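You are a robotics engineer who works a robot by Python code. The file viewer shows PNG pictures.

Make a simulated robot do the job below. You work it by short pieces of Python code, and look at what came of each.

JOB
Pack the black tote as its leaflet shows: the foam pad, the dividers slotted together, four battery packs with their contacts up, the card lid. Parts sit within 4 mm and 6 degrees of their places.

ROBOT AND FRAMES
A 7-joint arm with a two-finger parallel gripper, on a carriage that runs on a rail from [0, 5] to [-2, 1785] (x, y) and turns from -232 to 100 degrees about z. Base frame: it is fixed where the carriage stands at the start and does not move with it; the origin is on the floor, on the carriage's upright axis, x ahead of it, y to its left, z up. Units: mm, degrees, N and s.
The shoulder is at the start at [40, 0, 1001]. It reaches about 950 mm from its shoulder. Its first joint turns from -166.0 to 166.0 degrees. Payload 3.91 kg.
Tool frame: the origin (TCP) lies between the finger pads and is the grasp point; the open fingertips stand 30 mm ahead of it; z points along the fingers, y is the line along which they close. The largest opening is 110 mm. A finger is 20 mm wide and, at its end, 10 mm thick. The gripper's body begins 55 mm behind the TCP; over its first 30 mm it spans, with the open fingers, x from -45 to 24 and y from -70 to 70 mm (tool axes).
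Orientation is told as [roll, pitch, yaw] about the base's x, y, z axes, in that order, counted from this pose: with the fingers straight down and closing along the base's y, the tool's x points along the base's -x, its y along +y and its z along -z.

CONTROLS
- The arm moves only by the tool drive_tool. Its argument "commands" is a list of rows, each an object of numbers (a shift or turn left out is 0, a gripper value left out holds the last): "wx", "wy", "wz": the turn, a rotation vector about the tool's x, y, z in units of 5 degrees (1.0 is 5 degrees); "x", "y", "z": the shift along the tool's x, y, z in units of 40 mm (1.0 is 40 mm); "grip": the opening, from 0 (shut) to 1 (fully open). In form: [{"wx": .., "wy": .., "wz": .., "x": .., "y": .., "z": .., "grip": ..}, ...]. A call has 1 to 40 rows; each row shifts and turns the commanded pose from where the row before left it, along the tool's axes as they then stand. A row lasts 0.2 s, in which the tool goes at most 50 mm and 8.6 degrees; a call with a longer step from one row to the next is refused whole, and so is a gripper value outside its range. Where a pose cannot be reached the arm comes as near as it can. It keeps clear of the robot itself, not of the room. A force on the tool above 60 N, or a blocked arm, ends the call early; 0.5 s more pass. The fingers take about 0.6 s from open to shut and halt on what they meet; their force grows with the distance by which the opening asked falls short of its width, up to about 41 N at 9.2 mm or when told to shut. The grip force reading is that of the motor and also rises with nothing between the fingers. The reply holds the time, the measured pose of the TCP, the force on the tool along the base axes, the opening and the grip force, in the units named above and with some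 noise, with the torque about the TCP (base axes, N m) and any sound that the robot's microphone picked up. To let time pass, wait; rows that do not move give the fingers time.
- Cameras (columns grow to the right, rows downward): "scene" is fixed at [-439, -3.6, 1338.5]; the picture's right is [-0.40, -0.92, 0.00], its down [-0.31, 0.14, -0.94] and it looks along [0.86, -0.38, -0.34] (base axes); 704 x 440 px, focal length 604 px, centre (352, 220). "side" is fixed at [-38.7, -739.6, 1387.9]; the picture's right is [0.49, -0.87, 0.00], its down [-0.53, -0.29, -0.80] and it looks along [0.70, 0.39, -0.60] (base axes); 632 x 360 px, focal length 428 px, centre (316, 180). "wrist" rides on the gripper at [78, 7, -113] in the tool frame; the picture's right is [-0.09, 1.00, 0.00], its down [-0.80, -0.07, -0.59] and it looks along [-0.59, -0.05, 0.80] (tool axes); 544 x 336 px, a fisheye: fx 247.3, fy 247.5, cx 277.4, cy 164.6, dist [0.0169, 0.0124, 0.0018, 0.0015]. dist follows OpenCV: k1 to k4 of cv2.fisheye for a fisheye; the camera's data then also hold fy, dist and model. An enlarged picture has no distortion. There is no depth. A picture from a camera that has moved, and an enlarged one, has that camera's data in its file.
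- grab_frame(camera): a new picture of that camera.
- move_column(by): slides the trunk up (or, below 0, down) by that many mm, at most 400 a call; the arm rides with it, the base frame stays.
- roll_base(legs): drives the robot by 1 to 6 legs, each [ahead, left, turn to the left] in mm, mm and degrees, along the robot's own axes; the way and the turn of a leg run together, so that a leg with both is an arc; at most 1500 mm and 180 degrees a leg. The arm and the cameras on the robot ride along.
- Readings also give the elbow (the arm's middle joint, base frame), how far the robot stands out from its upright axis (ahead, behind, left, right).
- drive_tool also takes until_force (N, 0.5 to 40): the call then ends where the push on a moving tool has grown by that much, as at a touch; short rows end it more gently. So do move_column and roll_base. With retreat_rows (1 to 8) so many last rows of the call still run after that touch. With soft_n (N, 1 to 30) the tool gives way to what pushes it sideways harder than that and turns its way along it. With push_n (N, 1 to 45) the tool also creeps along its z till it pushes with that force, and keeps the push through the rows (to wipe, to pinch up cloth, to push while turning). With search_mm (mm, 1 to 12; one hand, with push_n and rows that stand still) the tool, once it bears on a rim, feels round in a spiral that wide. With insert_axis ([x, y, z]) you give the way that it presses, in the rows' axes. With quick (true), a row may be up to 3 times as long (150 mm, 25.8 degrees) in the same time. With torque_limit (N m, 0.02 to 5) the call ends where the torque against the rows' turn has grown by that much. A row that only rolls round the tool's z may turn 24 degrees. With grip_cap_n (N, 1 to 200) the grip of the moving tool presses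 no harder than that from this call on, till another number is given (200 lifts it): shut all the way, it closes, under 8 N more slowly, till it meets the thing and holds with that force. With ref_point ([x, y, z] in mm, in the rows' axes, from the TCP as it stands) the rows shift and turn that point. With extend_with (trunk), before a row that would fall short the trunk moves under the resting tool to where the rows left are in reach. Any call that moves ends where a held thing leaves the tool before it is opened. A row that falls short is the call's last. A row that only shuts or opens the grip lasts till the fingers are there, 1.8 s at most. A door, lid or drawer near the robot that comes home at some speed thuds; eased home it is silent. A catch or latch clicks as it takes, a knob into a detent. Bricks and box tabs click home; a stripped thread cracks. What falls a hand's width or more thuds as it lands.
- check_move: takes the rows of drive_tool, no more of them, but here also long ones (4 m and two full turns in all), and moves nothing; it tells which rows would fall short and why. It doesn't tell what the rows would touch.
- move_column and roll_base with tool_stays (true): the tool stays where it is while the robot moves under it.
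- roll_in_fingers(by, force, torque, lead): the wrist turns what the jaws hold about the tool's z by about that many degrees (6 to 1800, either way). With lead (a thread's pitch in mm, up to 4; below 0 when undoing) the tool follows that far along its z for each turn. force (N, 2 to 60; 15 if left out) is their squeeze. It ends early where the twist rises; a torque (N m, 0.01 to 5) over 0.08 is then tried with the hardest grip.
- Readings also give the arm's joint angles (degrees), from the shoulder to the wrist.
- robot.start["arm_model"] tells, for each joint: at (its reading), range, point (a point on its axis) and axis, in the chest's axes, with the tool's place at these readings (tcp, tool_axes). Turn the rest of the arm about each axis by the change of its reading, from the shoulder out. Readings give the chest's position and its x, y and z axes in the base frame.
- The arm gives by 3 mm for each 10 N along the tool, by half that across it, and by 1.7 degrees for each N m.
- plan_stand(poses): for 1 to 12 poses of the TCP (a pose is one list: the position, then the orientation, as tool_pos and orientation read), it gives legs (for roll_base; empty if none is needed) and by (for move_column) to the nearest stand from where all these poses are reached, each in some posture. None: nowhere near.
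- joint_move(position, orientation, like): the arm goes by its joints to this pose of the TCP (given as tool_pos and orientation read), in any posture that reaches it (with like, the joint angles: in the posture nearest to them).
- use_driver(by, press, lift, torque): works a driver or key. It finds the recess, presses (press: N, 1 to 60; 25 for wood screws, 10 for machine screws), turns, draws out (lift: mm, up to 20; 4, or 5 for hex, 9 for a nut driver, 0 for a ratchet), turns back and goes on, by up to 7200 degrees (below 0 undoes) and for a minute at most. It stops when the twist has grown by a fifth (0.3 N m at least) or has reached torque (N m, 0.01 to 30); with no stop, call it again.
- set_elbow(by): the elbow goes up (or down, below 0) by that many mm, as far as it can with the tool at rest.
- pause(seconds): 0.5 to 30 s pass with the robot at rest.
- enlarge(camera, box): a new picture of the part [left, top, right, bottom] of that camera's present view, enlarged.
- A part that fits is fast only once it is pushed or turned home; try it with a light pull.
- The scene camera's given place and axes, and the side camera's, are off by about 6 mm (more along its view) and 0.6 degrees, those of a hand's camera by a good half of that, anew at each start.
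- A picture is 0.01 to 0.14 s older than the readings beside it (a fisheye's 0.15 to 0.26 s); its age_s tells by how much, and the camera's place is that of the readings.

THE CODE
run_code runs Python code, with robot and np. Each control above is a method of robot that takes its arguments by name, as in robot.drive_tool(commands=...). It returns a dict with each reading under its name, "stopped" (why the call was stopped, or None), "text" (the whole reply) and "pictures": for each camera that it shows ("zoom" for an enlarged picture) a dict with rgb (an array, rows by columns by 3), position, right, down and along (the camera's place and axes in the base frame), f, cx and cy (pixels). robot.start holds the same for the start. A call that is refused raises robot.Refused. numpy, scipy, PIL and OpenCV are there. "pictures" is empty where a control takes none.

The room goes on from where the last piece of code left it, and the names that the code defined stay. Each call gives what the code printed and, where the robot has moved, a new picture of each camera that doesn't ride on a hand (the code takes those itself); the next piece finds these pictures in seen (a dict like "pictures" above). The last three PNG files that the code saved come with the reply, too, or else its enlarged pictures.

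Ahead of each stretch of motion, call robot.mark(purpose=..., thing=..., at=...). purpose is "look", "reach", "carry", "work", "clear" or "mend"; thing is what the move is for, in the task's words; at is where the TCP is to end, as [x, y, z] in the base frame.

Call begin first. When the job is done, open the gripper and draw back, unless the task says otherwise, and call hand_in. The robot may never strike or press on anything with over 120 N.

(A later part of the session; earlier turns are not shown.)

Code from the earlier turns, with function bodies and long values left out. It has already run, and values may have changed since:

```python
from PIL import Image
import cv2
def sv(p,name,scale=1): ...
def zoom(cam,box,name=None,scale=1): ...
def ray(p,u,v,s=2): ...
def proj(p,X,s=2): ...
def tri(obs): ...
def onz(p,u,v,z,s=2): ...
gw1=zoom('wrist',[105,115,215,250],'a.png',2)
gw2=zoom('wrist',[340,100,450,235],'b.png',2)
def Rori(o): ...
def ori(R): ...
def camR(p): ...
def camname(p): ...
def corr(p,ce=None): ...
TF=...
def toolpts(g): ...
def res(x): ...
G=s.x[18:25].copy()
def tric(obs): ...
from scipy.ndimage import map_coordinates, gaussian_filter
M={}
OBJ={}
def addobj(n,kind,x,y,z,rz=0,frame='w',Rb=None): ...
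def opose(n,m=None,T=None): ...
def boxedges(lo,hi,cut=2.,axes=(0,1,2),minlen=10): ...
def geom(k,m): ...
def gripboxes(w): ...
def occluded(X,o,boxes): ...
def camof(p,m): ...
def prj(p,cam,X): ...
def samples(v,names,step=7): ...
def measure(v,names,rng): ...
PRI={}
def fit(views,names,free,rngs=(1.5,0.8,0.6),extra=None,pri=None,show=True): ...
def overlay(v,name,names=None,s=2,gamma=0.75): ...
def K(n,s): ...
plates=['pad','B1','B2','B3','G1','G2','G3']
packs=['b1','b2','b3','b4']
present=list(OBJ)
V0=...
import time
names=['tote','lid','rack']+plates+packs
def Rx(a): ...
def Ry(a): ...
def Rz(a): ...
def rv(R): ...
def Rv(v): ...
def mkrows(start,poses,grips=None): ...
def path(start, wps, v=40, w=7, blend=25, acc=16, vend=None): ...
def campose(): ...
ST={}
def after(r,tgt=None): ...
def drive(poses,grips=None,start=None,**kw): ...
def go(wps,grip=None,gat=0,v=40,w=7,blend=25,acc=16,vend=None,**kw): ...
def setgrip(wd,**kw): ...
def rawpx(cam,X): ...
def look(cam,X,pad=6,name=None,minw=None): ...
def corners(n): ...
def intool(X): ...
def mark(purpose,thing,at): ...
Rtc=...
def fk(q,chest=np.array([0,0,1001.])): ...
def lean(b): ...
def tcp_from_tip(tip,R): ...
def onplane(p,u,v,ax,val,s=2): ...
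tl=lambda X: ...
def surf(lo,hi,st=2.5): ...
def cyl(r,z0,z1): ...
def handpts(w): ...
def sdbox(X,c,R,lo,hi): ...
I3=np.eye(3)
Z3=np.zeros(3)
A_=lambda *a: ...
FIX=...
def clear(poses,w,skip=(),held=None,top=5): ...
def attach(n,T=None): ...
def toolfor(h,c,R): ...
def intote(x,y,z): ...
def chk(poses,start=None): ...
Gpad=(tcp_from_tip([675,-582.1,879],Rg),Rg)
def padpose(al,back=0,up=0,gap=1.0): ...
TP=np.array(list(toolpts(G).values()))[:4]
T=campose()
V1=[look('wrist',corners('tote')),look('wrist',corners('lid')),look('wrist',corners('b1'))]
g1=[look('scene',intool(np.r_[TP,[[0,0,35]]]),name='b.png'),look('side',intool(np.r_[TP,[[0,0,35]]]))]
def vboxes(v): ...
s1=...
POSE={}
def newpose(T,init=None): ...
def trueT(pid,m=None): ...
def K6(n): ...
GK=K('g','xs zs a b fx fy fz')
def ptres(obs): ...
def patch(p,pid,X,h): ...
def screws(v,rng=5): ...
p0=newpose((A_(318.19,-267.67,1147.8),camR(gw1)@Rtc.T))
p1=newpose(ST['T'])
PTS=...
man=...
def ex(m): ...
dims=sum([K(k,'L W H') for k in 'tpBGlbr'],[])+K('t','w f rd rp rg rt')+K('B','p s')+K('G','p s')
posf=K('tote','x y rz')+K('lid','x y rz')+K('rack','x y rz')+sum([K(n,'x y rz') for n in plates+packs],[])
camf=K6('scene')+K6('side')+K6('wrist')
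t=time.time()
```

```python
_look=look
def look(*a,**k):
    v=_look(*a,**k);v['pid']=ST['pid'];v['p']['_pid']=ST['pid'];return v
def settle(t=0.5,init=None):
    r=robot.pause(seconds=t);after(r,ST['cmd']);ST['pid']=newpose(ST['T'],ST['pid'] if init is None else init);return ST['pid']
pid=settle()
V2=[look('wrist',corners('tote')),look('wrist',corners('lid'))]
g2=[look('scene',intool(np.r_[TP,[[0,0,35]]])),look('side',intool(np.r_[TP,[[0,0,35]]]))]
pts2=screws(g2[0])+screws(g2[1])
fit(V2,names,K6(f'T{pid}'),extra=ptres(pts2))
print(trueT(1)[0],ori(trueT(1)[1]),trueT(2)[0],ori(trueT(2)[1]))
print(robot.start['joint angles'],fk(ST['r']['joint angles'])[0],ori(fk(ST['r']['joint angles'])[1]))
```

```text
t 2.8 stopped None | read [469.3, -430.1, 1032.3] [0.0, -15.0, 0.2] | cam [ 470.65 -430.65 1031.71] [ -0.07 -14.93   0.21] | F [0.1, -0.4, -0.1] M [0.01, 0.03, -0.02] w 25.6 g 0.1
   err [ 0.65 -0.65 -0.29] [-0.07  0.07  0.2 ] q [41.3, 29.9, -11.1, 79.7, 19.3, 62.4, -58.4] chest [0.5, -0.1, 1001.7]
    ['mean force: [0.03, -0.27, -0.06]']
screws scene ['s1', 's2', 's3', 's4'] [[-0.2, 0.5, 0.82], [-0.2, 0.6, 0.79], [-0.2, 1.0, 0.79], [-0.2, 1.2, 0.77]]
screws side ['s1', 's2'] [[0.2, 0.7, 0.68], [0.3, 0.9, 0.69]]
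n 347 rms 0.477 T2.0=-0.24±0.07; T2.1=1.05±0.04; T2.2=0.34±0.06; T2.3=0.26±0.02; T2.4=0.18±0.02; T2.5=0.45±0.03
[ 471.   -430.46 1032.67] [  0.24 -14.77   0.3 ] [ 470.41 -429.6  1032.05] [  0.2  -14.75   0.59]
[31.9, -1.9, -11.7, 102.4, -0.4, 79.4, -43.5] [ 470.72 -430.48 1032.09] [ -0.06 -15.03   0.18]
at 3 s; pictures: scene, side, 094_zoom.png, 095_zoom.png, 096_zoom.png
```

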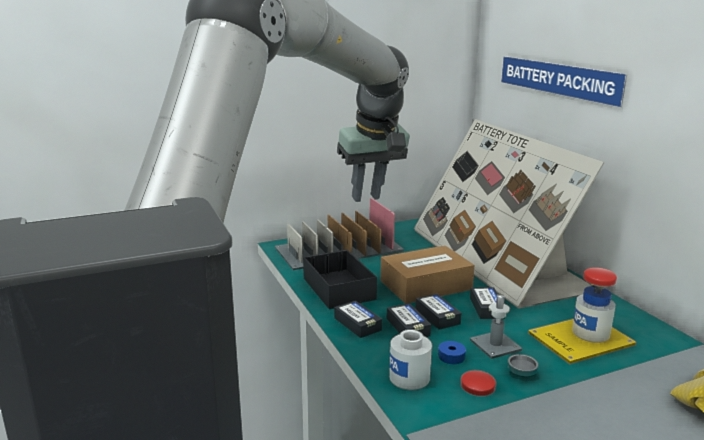

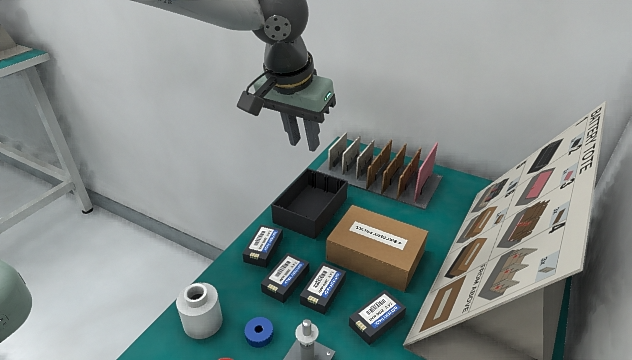

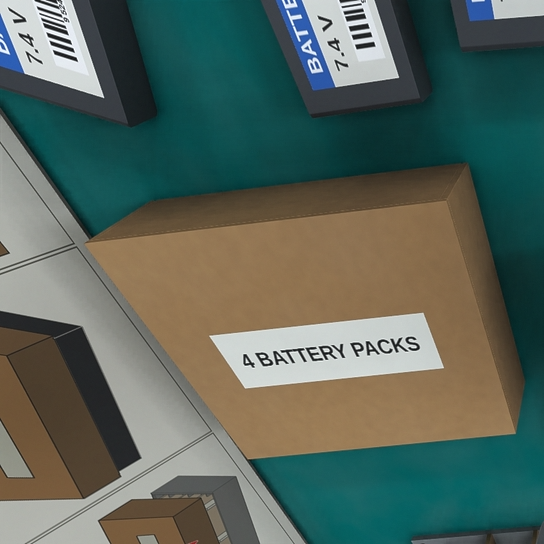

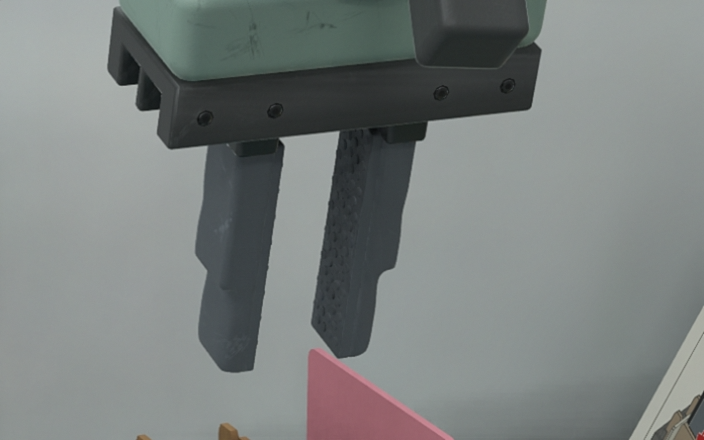

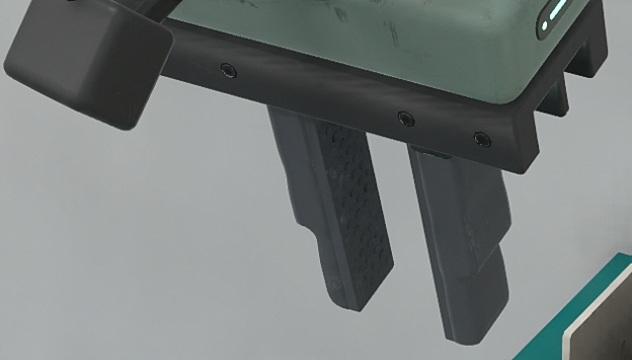

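```python
PTS=[o for o in PTS if o[1]==0]+pts2
fit(V0+V2,names,camf+GK+K6('T0')+K6('T2')+['zt']+dims+posf,rngs=(0.7,0.5),extra=ptres(PTS),show=False)
def pr(ks): print('; '.join(f'{k}={M[k]:.2f}' for k in ks))
pr(camf+GK+K6('T0')+K6('T2')+['zt']+dims+K('tote','x y rz')+K('pad','x y rz'))
c,R=opose('pad');Rg=R@lean(54);Gpad=(tcp_from_tip(c+R@A_(-44.5,0,71),Rg),Rg);pre=(Gpad[0]-42*Rg[:,2],Rg)
mark('reach','foam pad',Gpad[0])
clear(path(ST['cmd'],[pre,Gpad]),26)
r=go([pre],vend=10)
pid=settle()
V3=[look('wrist',np.r_[corners('pad'),corners('B2')]),look('wrist',np.r_[corners('B1'),corners('G1')])]
g3=[look('scene',intool(np.r_[TP,[[0,0,35]]])),look('side',intool(np.r_[TP,[[0,0,35]]]))]
overlay(V3[0],'a.png');overlay(V3[1],'b.png')
```

```text
scene.0=-8.07; scene.1=-0.35; scene.2=-0.94; scene.3=-0.45; scene.4=0.48; scene.5=-0.26; side.0=-2.68; side.1=1.23; side.2=4.69; side.3=0.03; side.4=0.10; side.5=0.02; wrist.0=-0.16; wrist.1=-2.19; wrist.2=6.91; wrist.3=0.36; wrist.4=0.34; wrist.5=0.34; g.xs=23.28; g.zs=-64.12; g.a=45.81; g.b=25.11; g.fx=9.68; g.fy=55.61; g.fz=29.95; T0.0=1.89; T0.1=0.21; T0.2=-0.29; T0.3=0.04; T0.4=-0.08; T0.5=-0.30; T2.0=-0.28; T2.1=1.27; T2.2=0.47; T2.3=0.27; T2.4=0.18; T2.5=-0.01; zt=801.39; t.L=140.32; t.W=96.33; t.H=47.44; p.L=120.28; p.W=3.13; p.H=86.49; B.L=133.11; B.W=3.13; B.H=57.62; G.L=89.39; G.W=3.15; G.H=57.66; l.L=148.83; l.W=105.34; l.H=52.48; b.L=79.79; b.W=44.82; b.H=22.54; r.L=129.59; r.W=260.77; r.H=4.91; t.w=2.35; t.f=3.32; t.rd=5.51; t.rp=29.84; t.rg=3.78; t.rt=2.46; B.p=51.71; B.s=3.69; G.p=29.87; G.s=3.58; tote.x=540.35; tote.y=-404.87; tote.rz=-0.27; pad.x=718.45; pad.y=-584.86; pad.rz=-0.28
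clear: fing-pad 11.4@8; fing-B3 11.5@9; cam-lid 19.0@9; fing-B2 45.4@9; fing-hpad 48.3@9 (10 rows)
t 5.3 stopped None | read [614.5, -583.8, 920.6] [0.2, -54.0, -0.6] | cam [ 615.17 -584.04  918.41] [  0.34 -54.01  -0.55] | F [-0.6, 0.2, 0.0] M [-0.02, 0.0, 0.01] w 25.6 g 0.0
   err [-0.53  0.32 -1.3 ] [ 0.2  -0.01  0.  ] q [58.8, 65.7, 10.5, 44.1, 48.2, 47.5, -83.2] chest [0.4, 0.0, 1001.7]
    ["joints allow a turn about the tool's z of: [260.0, -100.0]"]
t 5.8 stopped None | read [614.4, -584.0, 920.7] [0.2, -53.9, -0.3] | cam [ 614.66 -584.72  919.91] [  0.02 -53.88  -0.27] | F [0.0, 0.3, 0.7] M [-0.01, 0.0, 0.02] w 25.6 g 0.1
   err [-1.03 -0.35  0.2 ] [0.01 0.12 0.02] q [58.8, 65.7, 10.4, 44.0, 48.1, 47.7, -83.2] chest [0.5, -0.1, 1001.7]
    ['mean force: [0.0, -0.01, -0.01]']
at 6 s; pictures: scene, side, a.png, b.png
```

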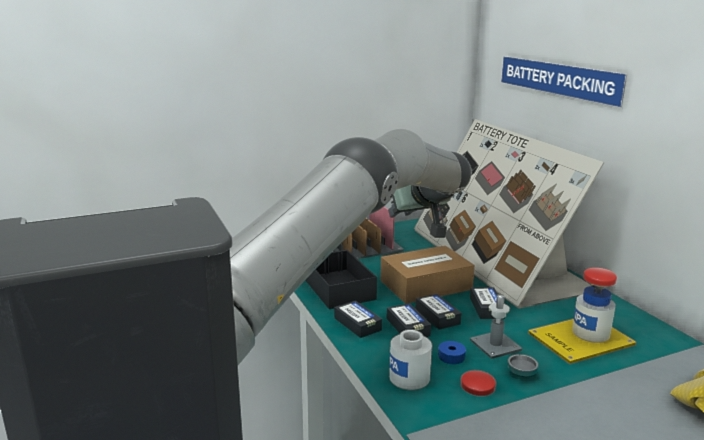

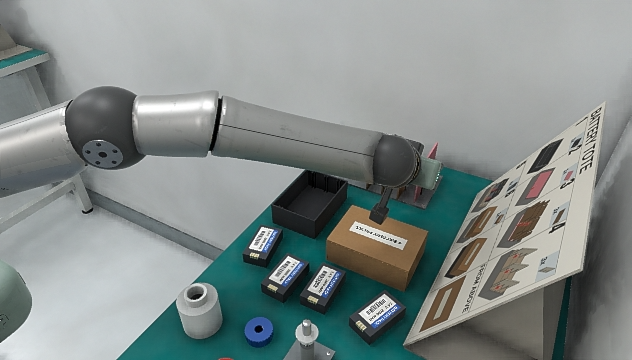

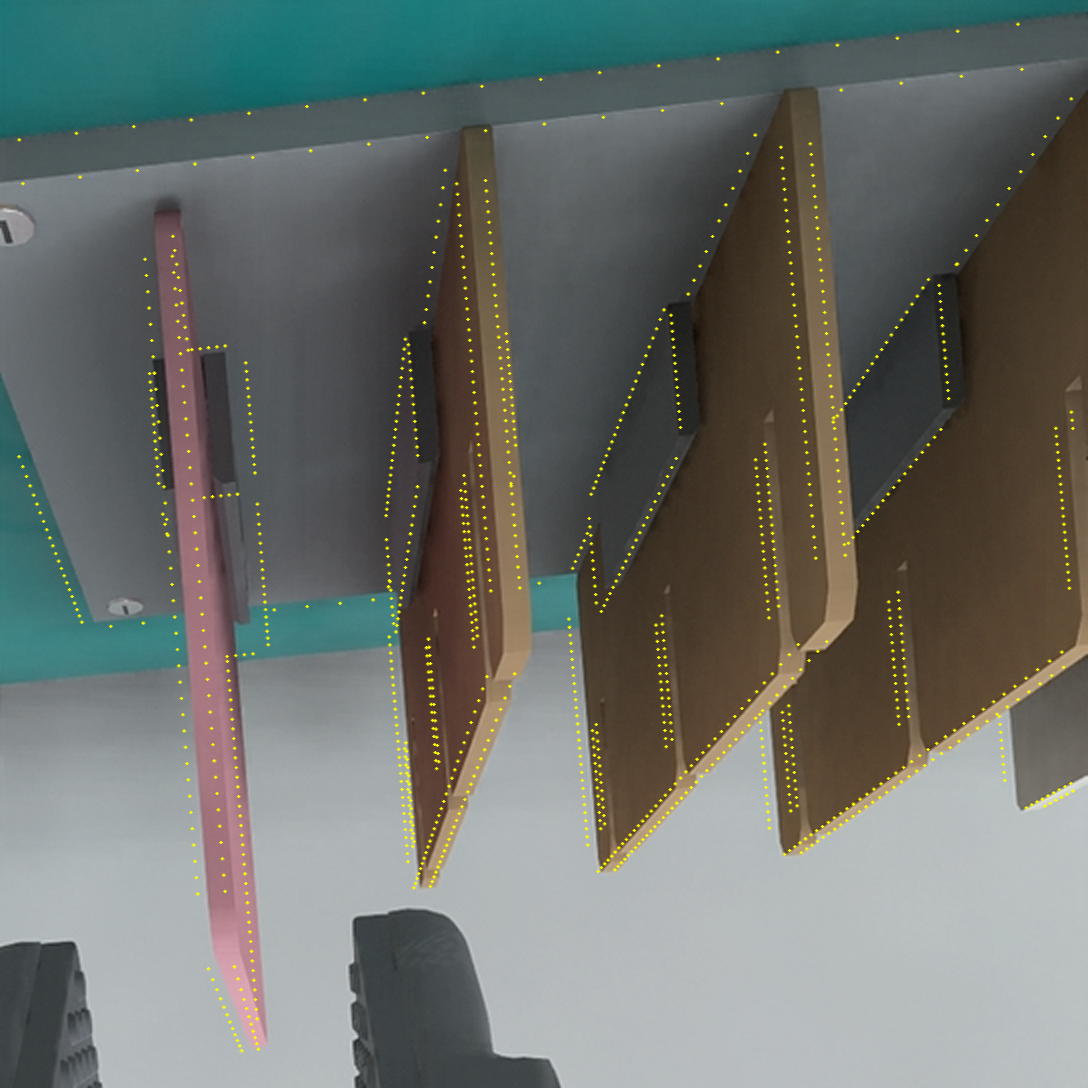

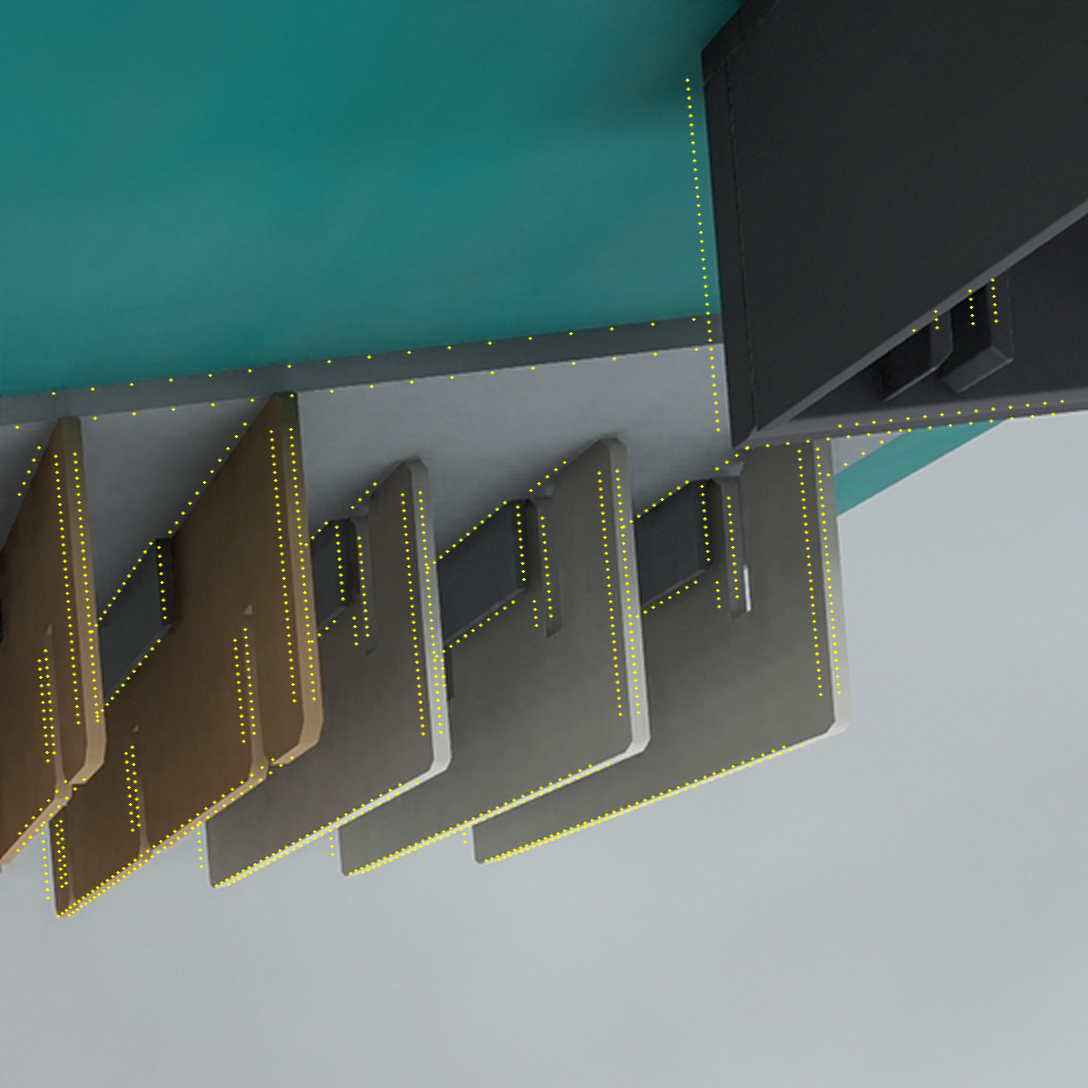

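```python
src5=r'''
def coarse(views,names,keys,rng=4,st=0.4):
    grids=np.stack(np.meshgrid(*[np.arange(-rng,rng+1e-6,st)]*len(keys),indexing='ij'),-1).reshape(-1,len(keys));sc=np.zeros(len(grids))
    for v in views:
        p=v['p'];ss=samples(v,names,step=12)
        if not ss: continue
        sg=max(0.8,0.3/np.median(ss[0]['mm']));im=np.sqrt(p['rgb'].astype(np.float32)+5)
        gx=gaussian_filter(im,(sg,sg,0),order=(0,1,0))*sg;gy=gaussian_filter(im,(sg,sg,0),order=(1,0,0))*sg
        def uvs(m):
            cam=camof(p,m);o=[]
            for s in ss:
                c,R=opose(s['n'],m,trueT(v['pid'],m));E=geom(OBJ[s['n']]['kind'],m)[1][s['I']]
                o.append(prj(p,cam,(E[:,0]+(E[:,1]-E[:,0])*s['t'][:,None])@R.T+c)[0])
            return np.concatenate(o)
        u0=uvs(M);nr=np.concatenate([s['nr'] for s in ss]);J=np.stack([uvs({**M,k:M[k]+1})-u0 for k in keys])
        for a in range(0,len(grids),500):
            u=np.rint(u0+np.tensordot(grids[a:a+500],J,1)).astype(int);x=np.clip(u[...,0],0,im.shape[1]-1);y=np.clip(u[...,1],0,im.shape[0]-1)
            g=np.linalg.norm(gx[y,x]*nr[None,:,0,None]+gy[y,x]*nr[None,:,1,None],axis=-1)
            sc[a:a+500]+=np.tanh(g/0.6).sum(1)
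    b=grids[sc.argmax()]
    for k,d in zip(keys,b): M[k]+=d
    print('coarse',keys,b,'score',round(sc.max(),1),'median',round(np.median(sc),1))
def quiet(): Image.new('RGB',(8,8)).save('q.png')
'''
open('lib5.py','w').write(src5);exec(src5)
M['h.W']=10.5;M['h.L']=56
def synch():
    for n in plates:
        for a in 'x y rz'.split(): M[f'h{n}.{a}']=M[f'{n}.{a}']
synch()
coarse(V3,names,K6('T3')[:3],rng=3,st=0.4)
fit(V3,names,K6('T3'))
fit(V0+V2+V3,names,camf+GK+K6('T0')+K6('T2')+K6('T3')+['zt']+dims+posf,rngs=(0.7,0.5),extra=ptres(PTS),show=False);synch()
pr(camf+GK+K6('T0')+K6('T2')+K6('T3')+['zt']+dims+K('tote','x y rz')+K('pad','x y rz'))
T=trueT(3);c,R=opose('pad');print('pad in tool',(c+R@A_(-44.5,0,71)-T[0])@T[1],rv(R@lean(54)@T[1].T))
overlay(V3[0],'a.png',s=2)
```

```text
coarse ['T3.0', 'T3.1', 'T3.2'] [ 0.2 -1.4  0.6] score 614.2 median 283.7
n 1205 rms 0.223 T3.0=-0.97±0.06; T3.1=0.58±0.03; T3.2=0.72±0.06; T3.3=0.07±0.02; T3.4=-0.16±0.03; T3.5=-0.30±0.01
scene.0=-8.86; scene.1=-0.30; scene.2=-0.92; scene.3=-0.45; scene.4=0.53; scene.5=-0.24; side.0=-3.26; side.1=1.33; side.2=4.63; side.3=0.03; side.4=0.15; side.5=0.05; wrist.0=-0.12; wrist.1=-2.30; wrist.2=6.83; wrist.3=0.31; wrist.4=0.31; wrist.5=0.35; g.xs=23.37; g.zs=-64.15; g.a=45.82; g.b=25.12; g.fx=9.69; g.fy=55.62; g.fz=29.91; T0.0=2.02; T0.1=0.29; T0.2=-0.37; T0.3=0.06; T0.4=-0.04; T0.5=-0.33; T2.0=-0.30; T2.1=1.23; T2.2=0.43; T2.3=0.27; T2.4=0.20; T2.5=-0.03; T3.0=-1.04; T3.1=0.38; T3.2=0.67; T3.3=0.06; T3.4=-0.11; T3.5=-0.33; zt=801.34; t.L=140.32; t.W=96.33; t.H=47.45; p.L=120.33; p.W=3.11; p.H=86.48; B.L=133.20; B.W=3.11; B.H=57.59; G.L=89.43; G.W=3.15; G.H=57.66; l.L=148.83; l.W=105.35; l.H=52.49; b.L=79.79; b.W=44.82; b.H=22.55; r.L=129.64; r.W=260.80; r.H=4.89; t.w=2.32; t.f=3.31; t.rd=5.51;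 t.rp=29.83; t.rg=3.79; t.rt=2.46; B.p=51.72; B.s=3.74; G.p=29.83; G.s=3.68; tote.x=540.36; tote.y=-405.01; tote.rz=-0.32; pad.x=718.36; pad.y=-585.18; pad.rz=-0.34
pad in tool [-0.44 -0.02 74.15] [-0.07 -0.01  0.25]
at 6 s; pictures: a.png
```

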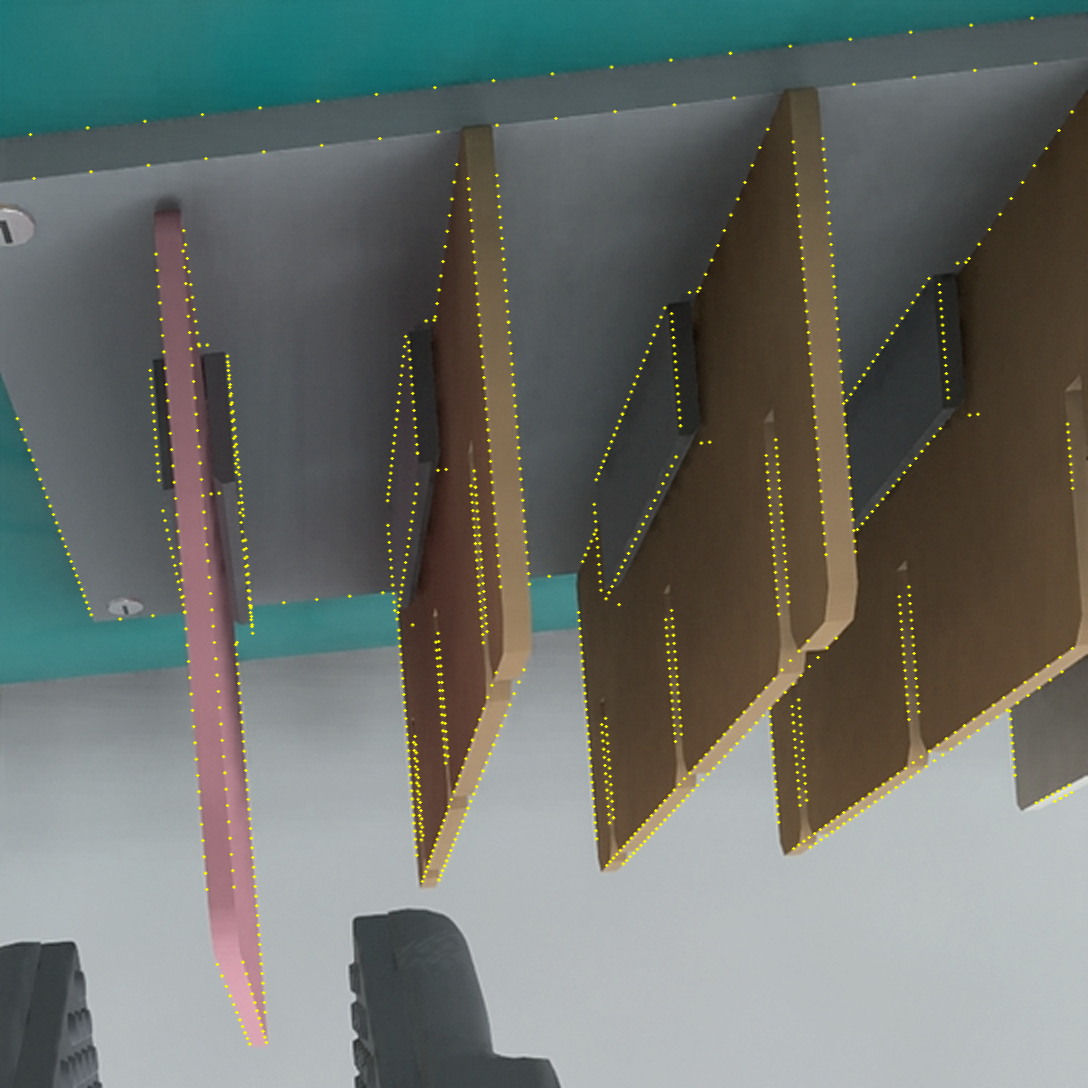

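```python
def sync():
    T=trueT(ST['pid']);print('sync',T[0]-ST['cmd'][0],rv(T[1]@ST['cmd'][1].T));ST['cmd']=T
sync()
c,R=opose('pad');Rg=R@lean(54);Gpad=(tcp_from_tip(c+R@A_(-44.5,0,71),Rg),Rg)
mark('reach','foam pad',Gpad[0])
r=go([Gpad],v=20,vend=6)
r=setgrip(0,grip_cap_n=20)
pid=settle()
v=look('wrist',np.r_[corners('pad'),corners('B2')]);v2=look('wrist',np.r_[corners('B1'),corners('G1')])
stat=[n for n in names if n!='pad']
coarse([v,v2],stat,K6(f'T{pid}')[:3],rng=3)
fit([v,v2],stat,K6(f'T{pid}'))
fit([v],['pad'],K('pad','x y z rx rz'))
T=trueT(pid);c,R=opose('pad');print('pad in tool',(c+R@A_(-44.5,0,71)-T[0])@T[1],rv(R@lean(54)@T[1].T));print(T[0]-Gpad[0],rv(T[1]@Gpad[1].T))
overlay(v,'a.png',s=1.5)
```

```text
sync [-2.07  0.03  0.87] [ 0.07  0.01 -0.31]
t 7.2 stopped None | read [652.3, -583.7, 893.1] [0.2, -53.9, -0.3] | cam [ 652.06 -584.32  893.17] [  0.18 -53.86  -0.4 ] | F [0.3, 0.4, -0.3] M [0.01, 0.02, 0.01] w 25.6 g 0.0
   err [ 2.47  0.46 -1.81] [0.11 0.14 0.08] q [54.7, 74.8, 8.2, 29.2, 46.0, 50.1, -76.9] chest [0.6, -0.1, 1001.7]
    ["joints allow a turn about the tool's z of: [250.0, -100.0]"]
t 8.3 stopped None | read [652.2, -583.6, 893.0] [0.2, -53.9, 0.1] | cam [ 652.33 -585.1   893.42] [  0.19 -53.8    0.14] | F [0.6, 0.2, -0.3] M [-0.03, -0.02, -0.05] w 1.8 g 36.2
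   err [ 2.73 -0.33 -1.55] [0.11 0.2  0.62] q [54.6, 75.3, 8.2, 28.2, 45.8, 50.9, -76.7] chest [0.5, -0.1, 1001.7]
    ['mean force: [-0.01, -0.02, -0.06]', "joints allow a turn about the tool's z of: [250.0, -100.0]"]
t 8.8 stopped None | read [652.2, -583.6, 893.0] [0.2, -53.8, 0.0] | cam [ 652.32 -585.13  893.4 ] [  0.13 -53.79   0.17] | F [-0.3, -0.4, 0.2] M [0.0, 0.0, -0.02] w 2.0 g 21.5
   err [ 2.73 -0.36 -1.58] [0.08 0.21 0.61] q [54.6, 75.3, 8.2, 28.3, 45.8, 50.8, -76.7] chest [0.5, -0.1, 1001.7]
    ['mean force: [-0.14, -0.23, -0.25]']
coarse ['T4.0', 'T4.1', 'T4.2'] [-1.   0.2  0.6] score 545.0 median 265.5
n 1017 rms 0.253 T4.0=-2.37±0.06; T4.1=0.53±0.03; T4.2=1.21±0.06; T4.3=0.01±0.02; T4.4=-0.13±0.03; T4.5=-0.45±0.02
n 81 rms 0.242 pad.x=719.36±2.03; pad.y=-584.79±0.10; pad.z=5.93±2.65; pad.rx=0.25±0.10; pad.rz=-0.49±0.07
pad in tool [-1.47 -0.06 29.74] [ 0.17 -0.08 -0.32]
[ 0.36  0.17 -0.37] [0.09 0.08 0.16]
at 9 s; pictures: scene, side, a.png
```

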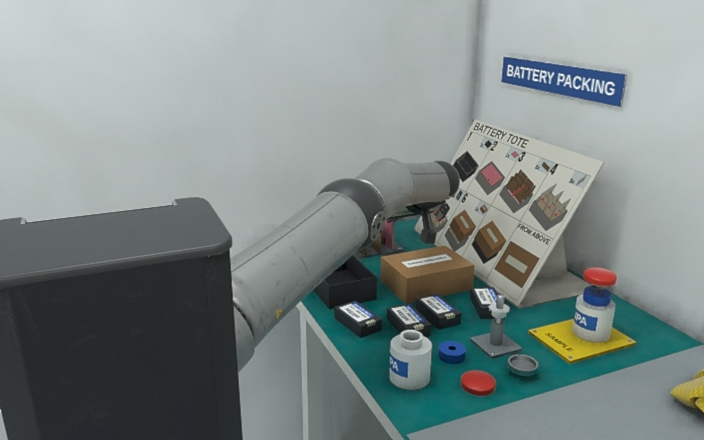

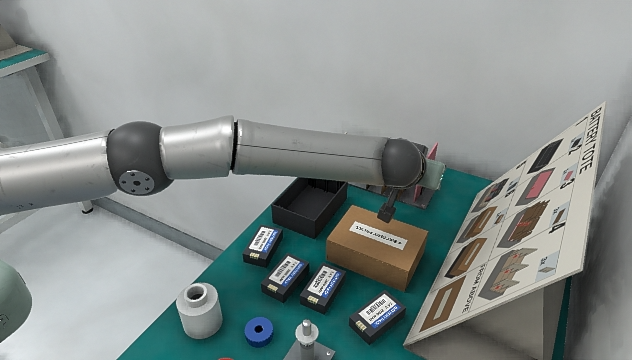

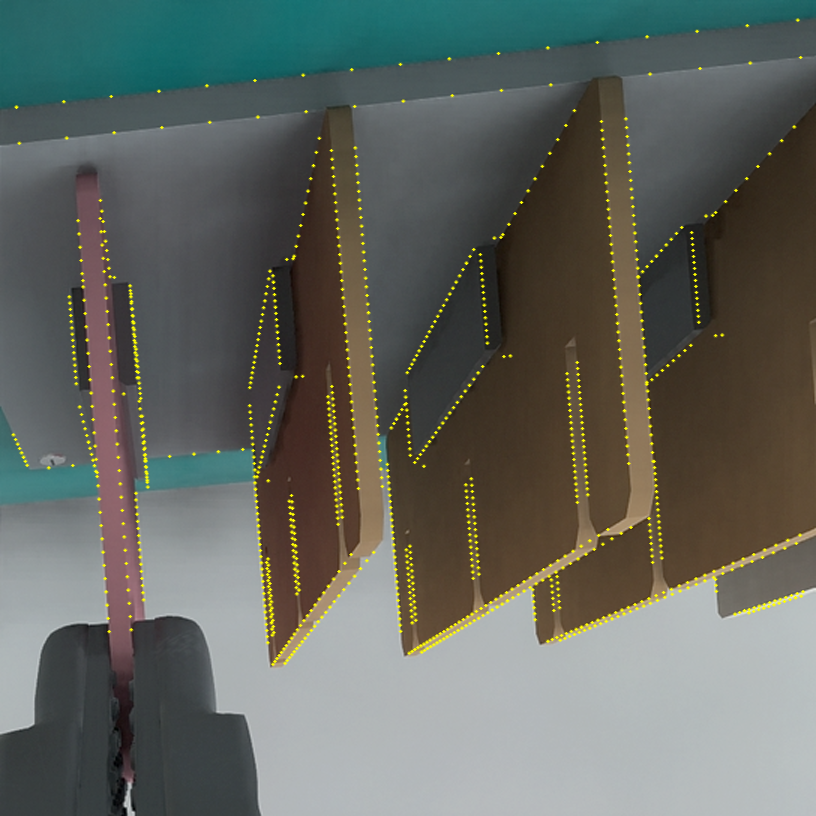

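```python
M['pad.x']=718.36;M['pad.z']=5;sync()
h=attach('pad',trueT(pid));present.remove('pad');present.append(h);names.remove('pad')
FIX['table']=[(Z3,I3,A_(-600,-950,700),A_(830,-318,M['zt']+0.3))]
tgt=padpose(33,up=56,gap=1.3)
wps=[(Gpad[0]+[-6,0,42],Rg,15),(A_(570,-505,1000),Rx(-30)@Rg,70),(tgt[0]+[0,0,22],tgt[1],25),tgt]
ps=path(ST['cmd'],wps,vend=8);clear(ps[2:],3,held=h)
mark('carry','foam pad',padpose(33)[0])
r=drive(ps)
pid=settle(init=2)
vs=[look('wrist',corners('tote')),look('wrist',corners(h)),look('scene',np.r_[corners(h),corners('tote')]),look('side',np.r_[corners(h),corners('tote')]),look('wrist',np.r_[corners('B3'),corners('G1')])]
overlay(vs[0],'a.png',s=1.5);overlay(vs[2],'b.png',s=1.5);overlay(vs[3],'c.png',s=1.5)
```

```text
sync [ 0.36  0.17 -0.37] [0.09 0.08 0.16]
clear: held-tote 11.8@16; held-B3 22.8@1; held-B1 32.9@9; held-B2 35.2@8; held-hpad 37.6@0 (17 rows)
t 13.0 stopped None | read [493.5, -359.0, 930.2] [-62.2, 19.0, 58.5] | cam [ 493.32 -360.38  929.91] [-62.29  18.99  58.61] | F [0.5, -1.4, -0.4] M [-0.03, -0.04, 0.01] w 2.0 g 21.3
   err [ 1.49 -0.68 -1.73] [-0.09 -0.16  0.27] q [78.2, 36.0, 48.4, 127.5, 22.8, -43.6, -150.0] chest [0.5, -0.1, 1001.9]
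    ["joints allow a turn about the tool's z of: [360.0, -190.0]"]
t 13.6 stopped None | read [493.4, -359.1, 930.4] [-62.2, 18.9, 58.6] | cam [ 493.23 -360.58  930.12] [-62.28  18.97  58.6 ] | F [-0.2, 0.2, 0.0] M [0.01, 0.0, 0.0] w 2.0 g 21.5
   err [ 1.39 -0.87 -1.52] [-0.06 -0.16  0.26] q [78.3, 36.0, 48.5, 127.4, 22.9, -43.6, -150.0] chest [0.5, -0.1, 1001.9]
    ['mean force: [-0.45, -0.35, 0.25]']
at 14 s; pictures: scene, side, a.png, b.png, c.png
```

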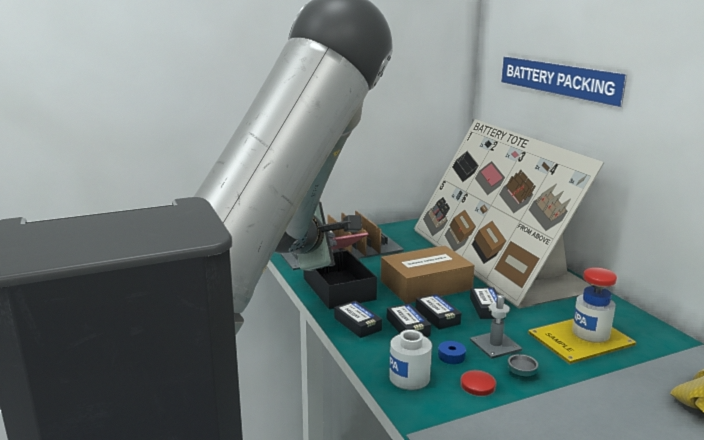

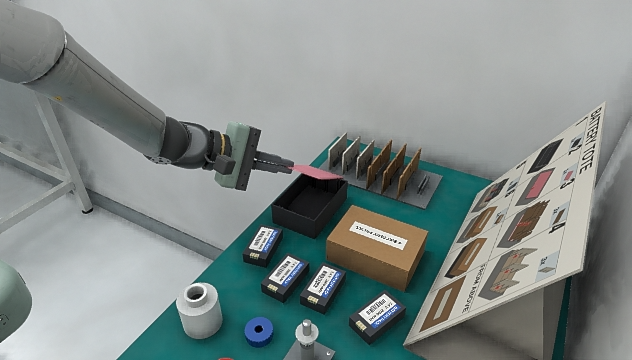

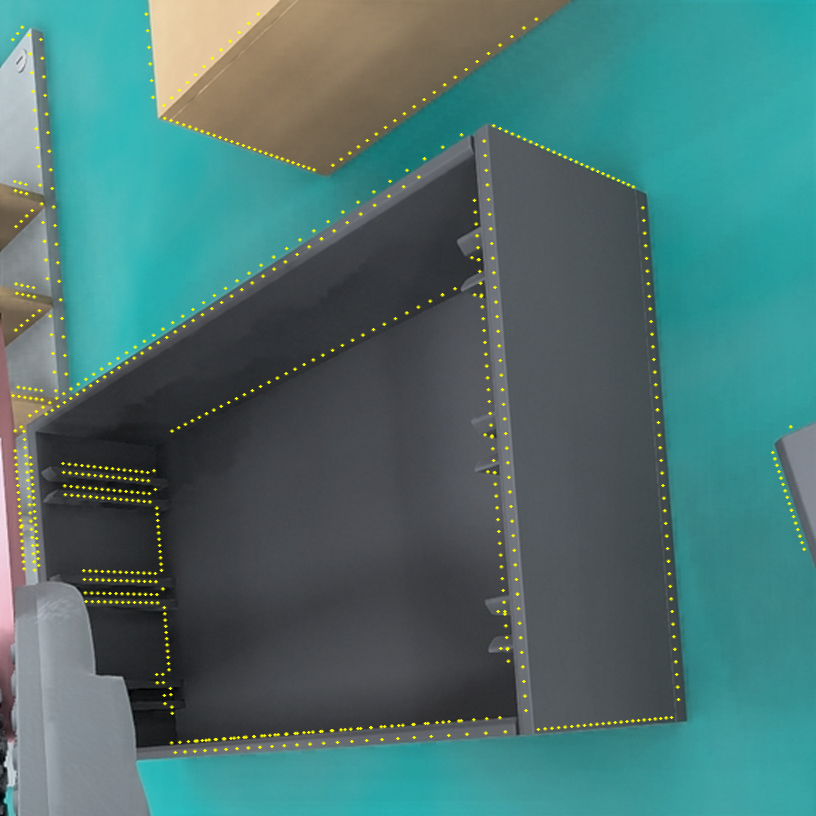

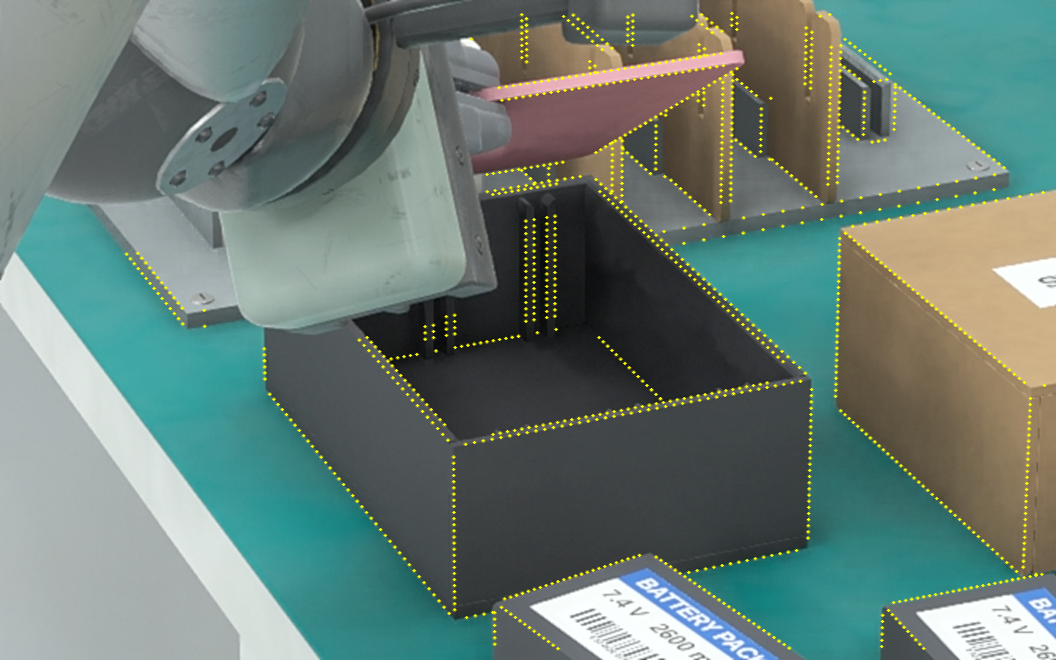

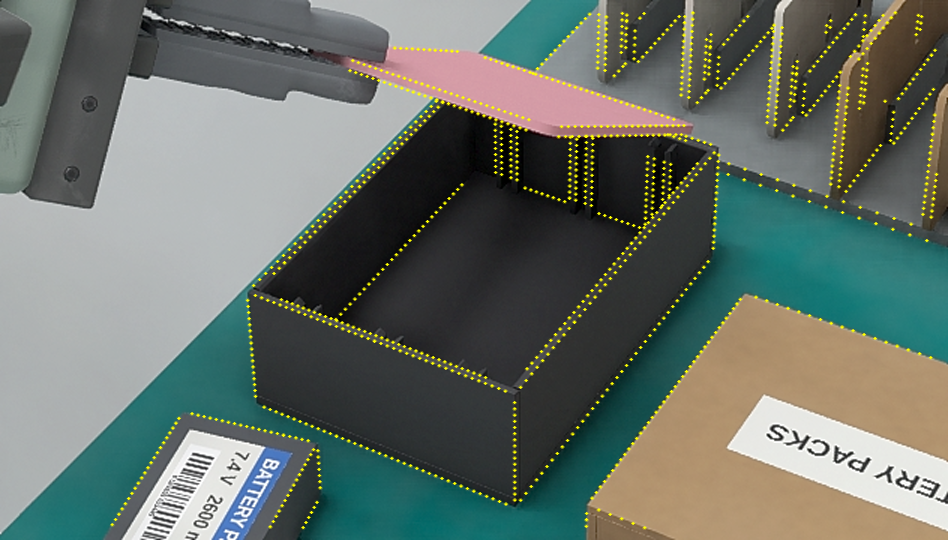

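```python
wv=[vs[0],vs[4],look('wrist',corners('lid'))]
coarse(wv,names,K6(f'T{pid}')[:3],rng=3)
fit(wv,names,K6(f'T{pid}'))
pt=screws(vs[3],2)
V5=wv
fit(V0+V2+V3+V5,names+['pad']*0,camf+GK+K6('T0')+K6('T2')+K6('T3')+K6('T5')+['zt']+[k for k in dims+posf if not k.startswith('p')],rngs=(0.6,0.5),extra=ptres(PTS+pt),show=False);synch();PTS+=pt
pr(camf+GK+K6('T0')+K6('T2')+K6('T3')+K6('T5')+['zt']+dims+K('tote','x y rz'))
hk=K(h,'x y z rx ry rz');pr(hk)
fit(vs[1:4],[h],hk,pri={k:(M[k],0.7) for k in hk})
def rel(h,T=None):
    c,R=opose(h,M,T or trueT(ST['pid']));c0,Rt=opose('tote');return (c-c0)@Rt,Rt.T@R
c,R=rel(h);print(np.array([c+R@A_(a*60.15,1.5,b*86.5) for a in(-1,1) for b in(0,1)]))
T=trueT(pid);t2=padpose(33,up=56,gap=1.3);print(T[0]-t2[0],rv(T[1]@t2[1].T))
overlay(vs[0],'a.png',s=2)
```

```text
coarse ['T5.0', 'T5.1', 'T5.2'] [ 0.6 -1.4  0.6] score 667.9 median 342.5
n 1489 rms 0.268 T5.0=0.66±0.04; T5.1=0.79±0.06; T5.2=0.25±0.07; T5.3=-0.01±0.02; T5.4=0.08±0.01; T5.5=-0.37±0.01
screws side ['s3', 's4'] [[-0.2, 0.1, 0.86], [-0.3, 0.1, 0.78]]
scene.0=-9.91; scene.1=-0.35; scene.2=-2.13; scene.3=-0.46; scene.4=0.61; scene.5=-0.22; side.0=-3.52; side.1=1.62; side.2=3.55; side.3=0.02; side.4=0.20; side.5=0.10; wrist.0=-0.07; wrist.1=-2.01; wrist.2=6.71; wrist.3=0.41; wrist.4=0.29; wrist.5=0.36; g.xs=23.23; g.zs=-64.28; g.a=45.87; g.b=25.14; g.fx=9.69; g.fy=55.67; g.fz=29.92; T0.0=1.94; T0.1=0.27; T0.2=-0.33; T0.3=0.06; T0.4=-0.12; T0.5=-0.39; T2.0=-0.46; T2.1=0.79; T2.2=0.27; T2.3=0.27; T2.4=0.13; T2.5=-0.09; T3.0=-1.30; T3.1=-0.43; T3.2=0.36; T3.3=0.05; T3.4=-0.20; T3.5=-0.38; T5.0=0.59; T5.1=0.30; T5.2=0.09; T5.3=0.06; T5.4=0.11; T5.5=-0.36; zt=800.95; t.L=140.42; t.W=96.46; t.H=47.53; p.L=120.33; p.W=3.11; p.H=86.48; B.L=133.32; B.W=3.11; B.H=57.66; G.L=89.52; G.W=3.15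; G.H=57.72; l.L=149.01; l.W=105.34; l.H=52.57; b.L=79.90; b.W=44.87; b.H=22.59; r.L=129.72; r.W=261.10; r.H=4.90; t.w=2.33; t.f=3.27; t.rd=5.49; t.rp=29.88; t.rg=3.81; t.rt=2.44; B.p=51.77; B.s=3.73; G.p=29.87; G.s=3.69; tote.x=540.26; tote.y=-405.51; tote.rz=-0.40
padH.x=31.04; padH.y=-0.10; padH.z=107.27; padH.rx=0.00; padH.ry=0.00; padH.rz=0.00
n 262 rms 0.19 padH.x=31.17±0.28; padH.y=0.16±0.04; padH.z=107.47±0.34; padH.rx=0.17±0.06; padH.ry=0.15±0.34; padH.rz=0.04±0.03
[[-40.73 -43.42 123.28]
 [-40.37  43.08 123.36]
 [ 60.17 -43.79  57.78]
 [ 60.54  42.71  57.86]]
[ 2.27 -0.18 -1.17] [ 0.05 -0.01 -0.24]
at 14 s; pictures: a.png
```

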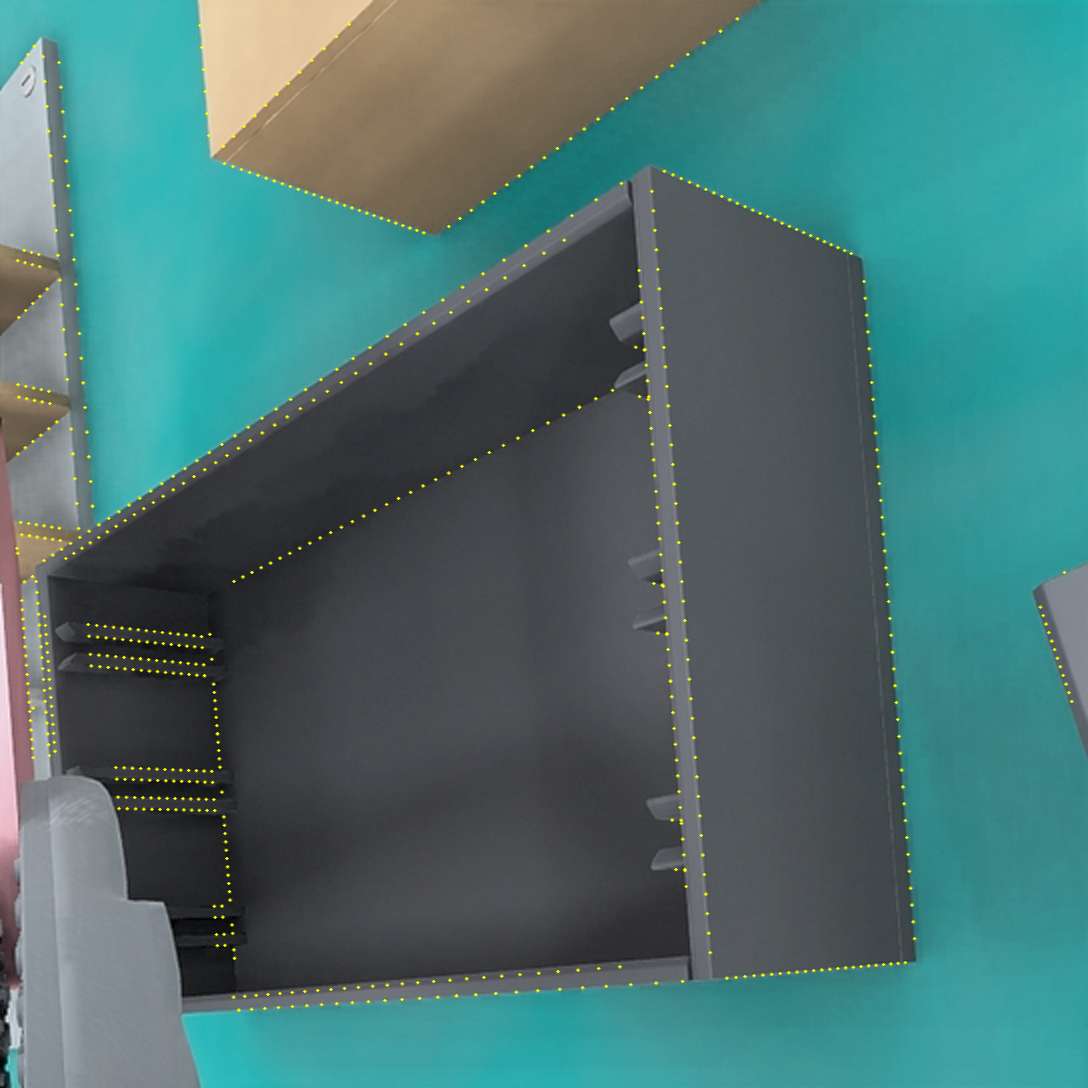

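```python
sync()
tgt=padpose(33,up=0.8,gap=0.0)
mark('carry','foam pad',tgt[0])
r=go([padpose(33,up=44,gap=1.0),padpose(33,up=12,gap=0.8),tgt],v=12,vend=4,blend=8,until_force=5)
pid=settle()
vs=[look('wrist',corners('tote')),look('wrist',corners('lid')),look('scene',np.r_[corners(h),corners('tote')]),look('side',np.r_[corners(h),corners('tote')])]
coarse(vs[:2],names,K6(f'T{pid}')[:3],rng=2.4)
fit(vs,names+[h],K6(f'T{pid}')+K('tote','x y rz'))
c,R=rel(h);print(np.array([c+R@A_(a*60.15,1.5,b*86.5) for a in(-1,1) for b in(0,1)]))
overlay(vs[3],'a.png',names=['tote',h],s=1.5)
```

```text
sync [ 1.98 -0.57 -1.43] [-0.01 -0.06 -0.1 ]
t 16.4 stopped None | read [492.0, -359.0, 875.5] [-62.2, 18.9, 58.6] | cam [ 491.16 -359.87  875.1 ] [-62.27  19.06  58.61] | F [-0.6, 1.1, -0.1] M [0.02, -0.01, -0.02] w 2.0 g 22.0
   err [-1.7   0.24 -1.08] [-0.07 -0.06  0.11] q [75.8, 44.4, 45.1, 127.6, 17.4, -50.8, -149.2] chest [0.5, -0.1, 1001.7]
    ["joints allow a turn about the tool's z of: [360.0, -180.0]"]
t 16.9 stopped None | read [492.0, -359.5, 875.6] [-62.2, 18.9, 58.6] | cam [ 492.84 -359.72  876.23] [-62.24  18.89  58.65] | F [0.0, 0.0, 0.0] M [0.01, -0.03, 0.0] w 2.0 g 21.5
   err [-0.01  0.4   0.05] [ 0.09 -0.13  0.14] q [75.9, 44.3, 45.1, 127.5, 17.4, -50.6, -149.2] chest [0.5, -0.1, 1001.7]
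    ['mean force: [-0.22, 0.13, 0.21]']
coarse ['T6.0', 'T6.1', 'T6.2'] [-1.2 -0.8  0.4] score 556.6 median 262.5
n 2157 rms 0.274 T6.0=-0.47±0.05; T6.1=-0.30±0.05; T6.2=0.31±0.06; T6.3=-0.01±0.02; T6.4=0.09±0.02; T6.5=-0.37±0.02; tote.x=540.22±0.03; tote.y=-405.49±0.03; tote.rz=-0.39±0.02
[[-42.12 -43.18  69.57]
 [-41.77  43.32  69.69]
 [ 58.81 -43.5    4.11]
 [ 59.17  43.     4.23]]
at 17 s; pictures: scene, side, a.png
```

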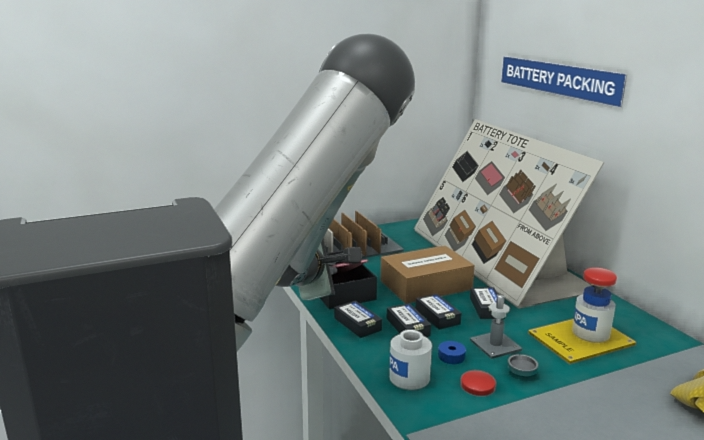

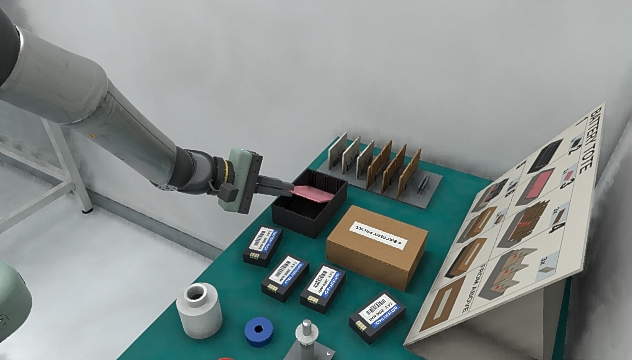

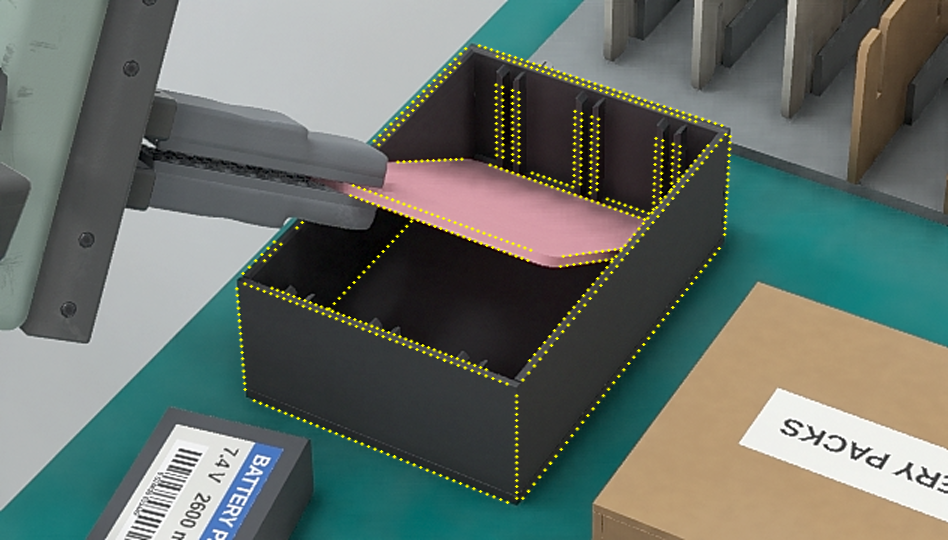

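```python
sync();p,R=ST['cmd'];p=p+[0.9,0,-0.4];z=R[:,2]
ps=[(p,R),(p,R),(p,R),(p-10*z,R),(p-28*z,R),(p-42*z+[0,0,3],R),(p-48*z+[0,0,10],R)]
clear(ps,13)
mark('clear','foam pad',ps[-1][0])
r=drive(ps,[None,12.5]+[None]*5)
present.remove(h)
c,Rt=opose('tote');cc=c+Rt@A_(0,-43.25,4.8)
addobj('padT','p',cc[0],cc[1],4.8,Rb=Rt@Rx(-90));present.append('padT')
ST['pid']=newpose(ST['T'],pid)
vs=[look('scene',corners('tote')),look('side',corners('tote'))]
overlay(vs[1],'a.png',names=['padT'],s=1.5)
```

```text
sync [-0.48  0.1   0.36] [ 0.08 -0.04 -0.23]
clear: fing-tote 4.1@3; body-b1 38.3@0; body-table 44.0@0; fing-table 44.2@0; body-tote 49.9@0 (7 rows)
t 18.8 stopped None | read [460.3, -331.0, 906.7] [-62.3, 19.0, 58.6] | cam [ 460.52 -331.87  905.94] [-62.21  19.03  58.64] | F [0.5, -0.6, 0.9] M [0.0, -0.01, 0.01] w 12.9 g 0.0
   err [-0.46 -0.34 -1.4 ] [-0.1   0.01  0.36] q [79.6, 36.7, 48.7, 135.3, 19.1, -50.8, -146.4] chest [-0.1, 0.3, 1002.1]
    ["joints allow a turn about the tool's z of: [360.0, -180.0]"]
at 19 s; pictures: scene, side, a.png
```

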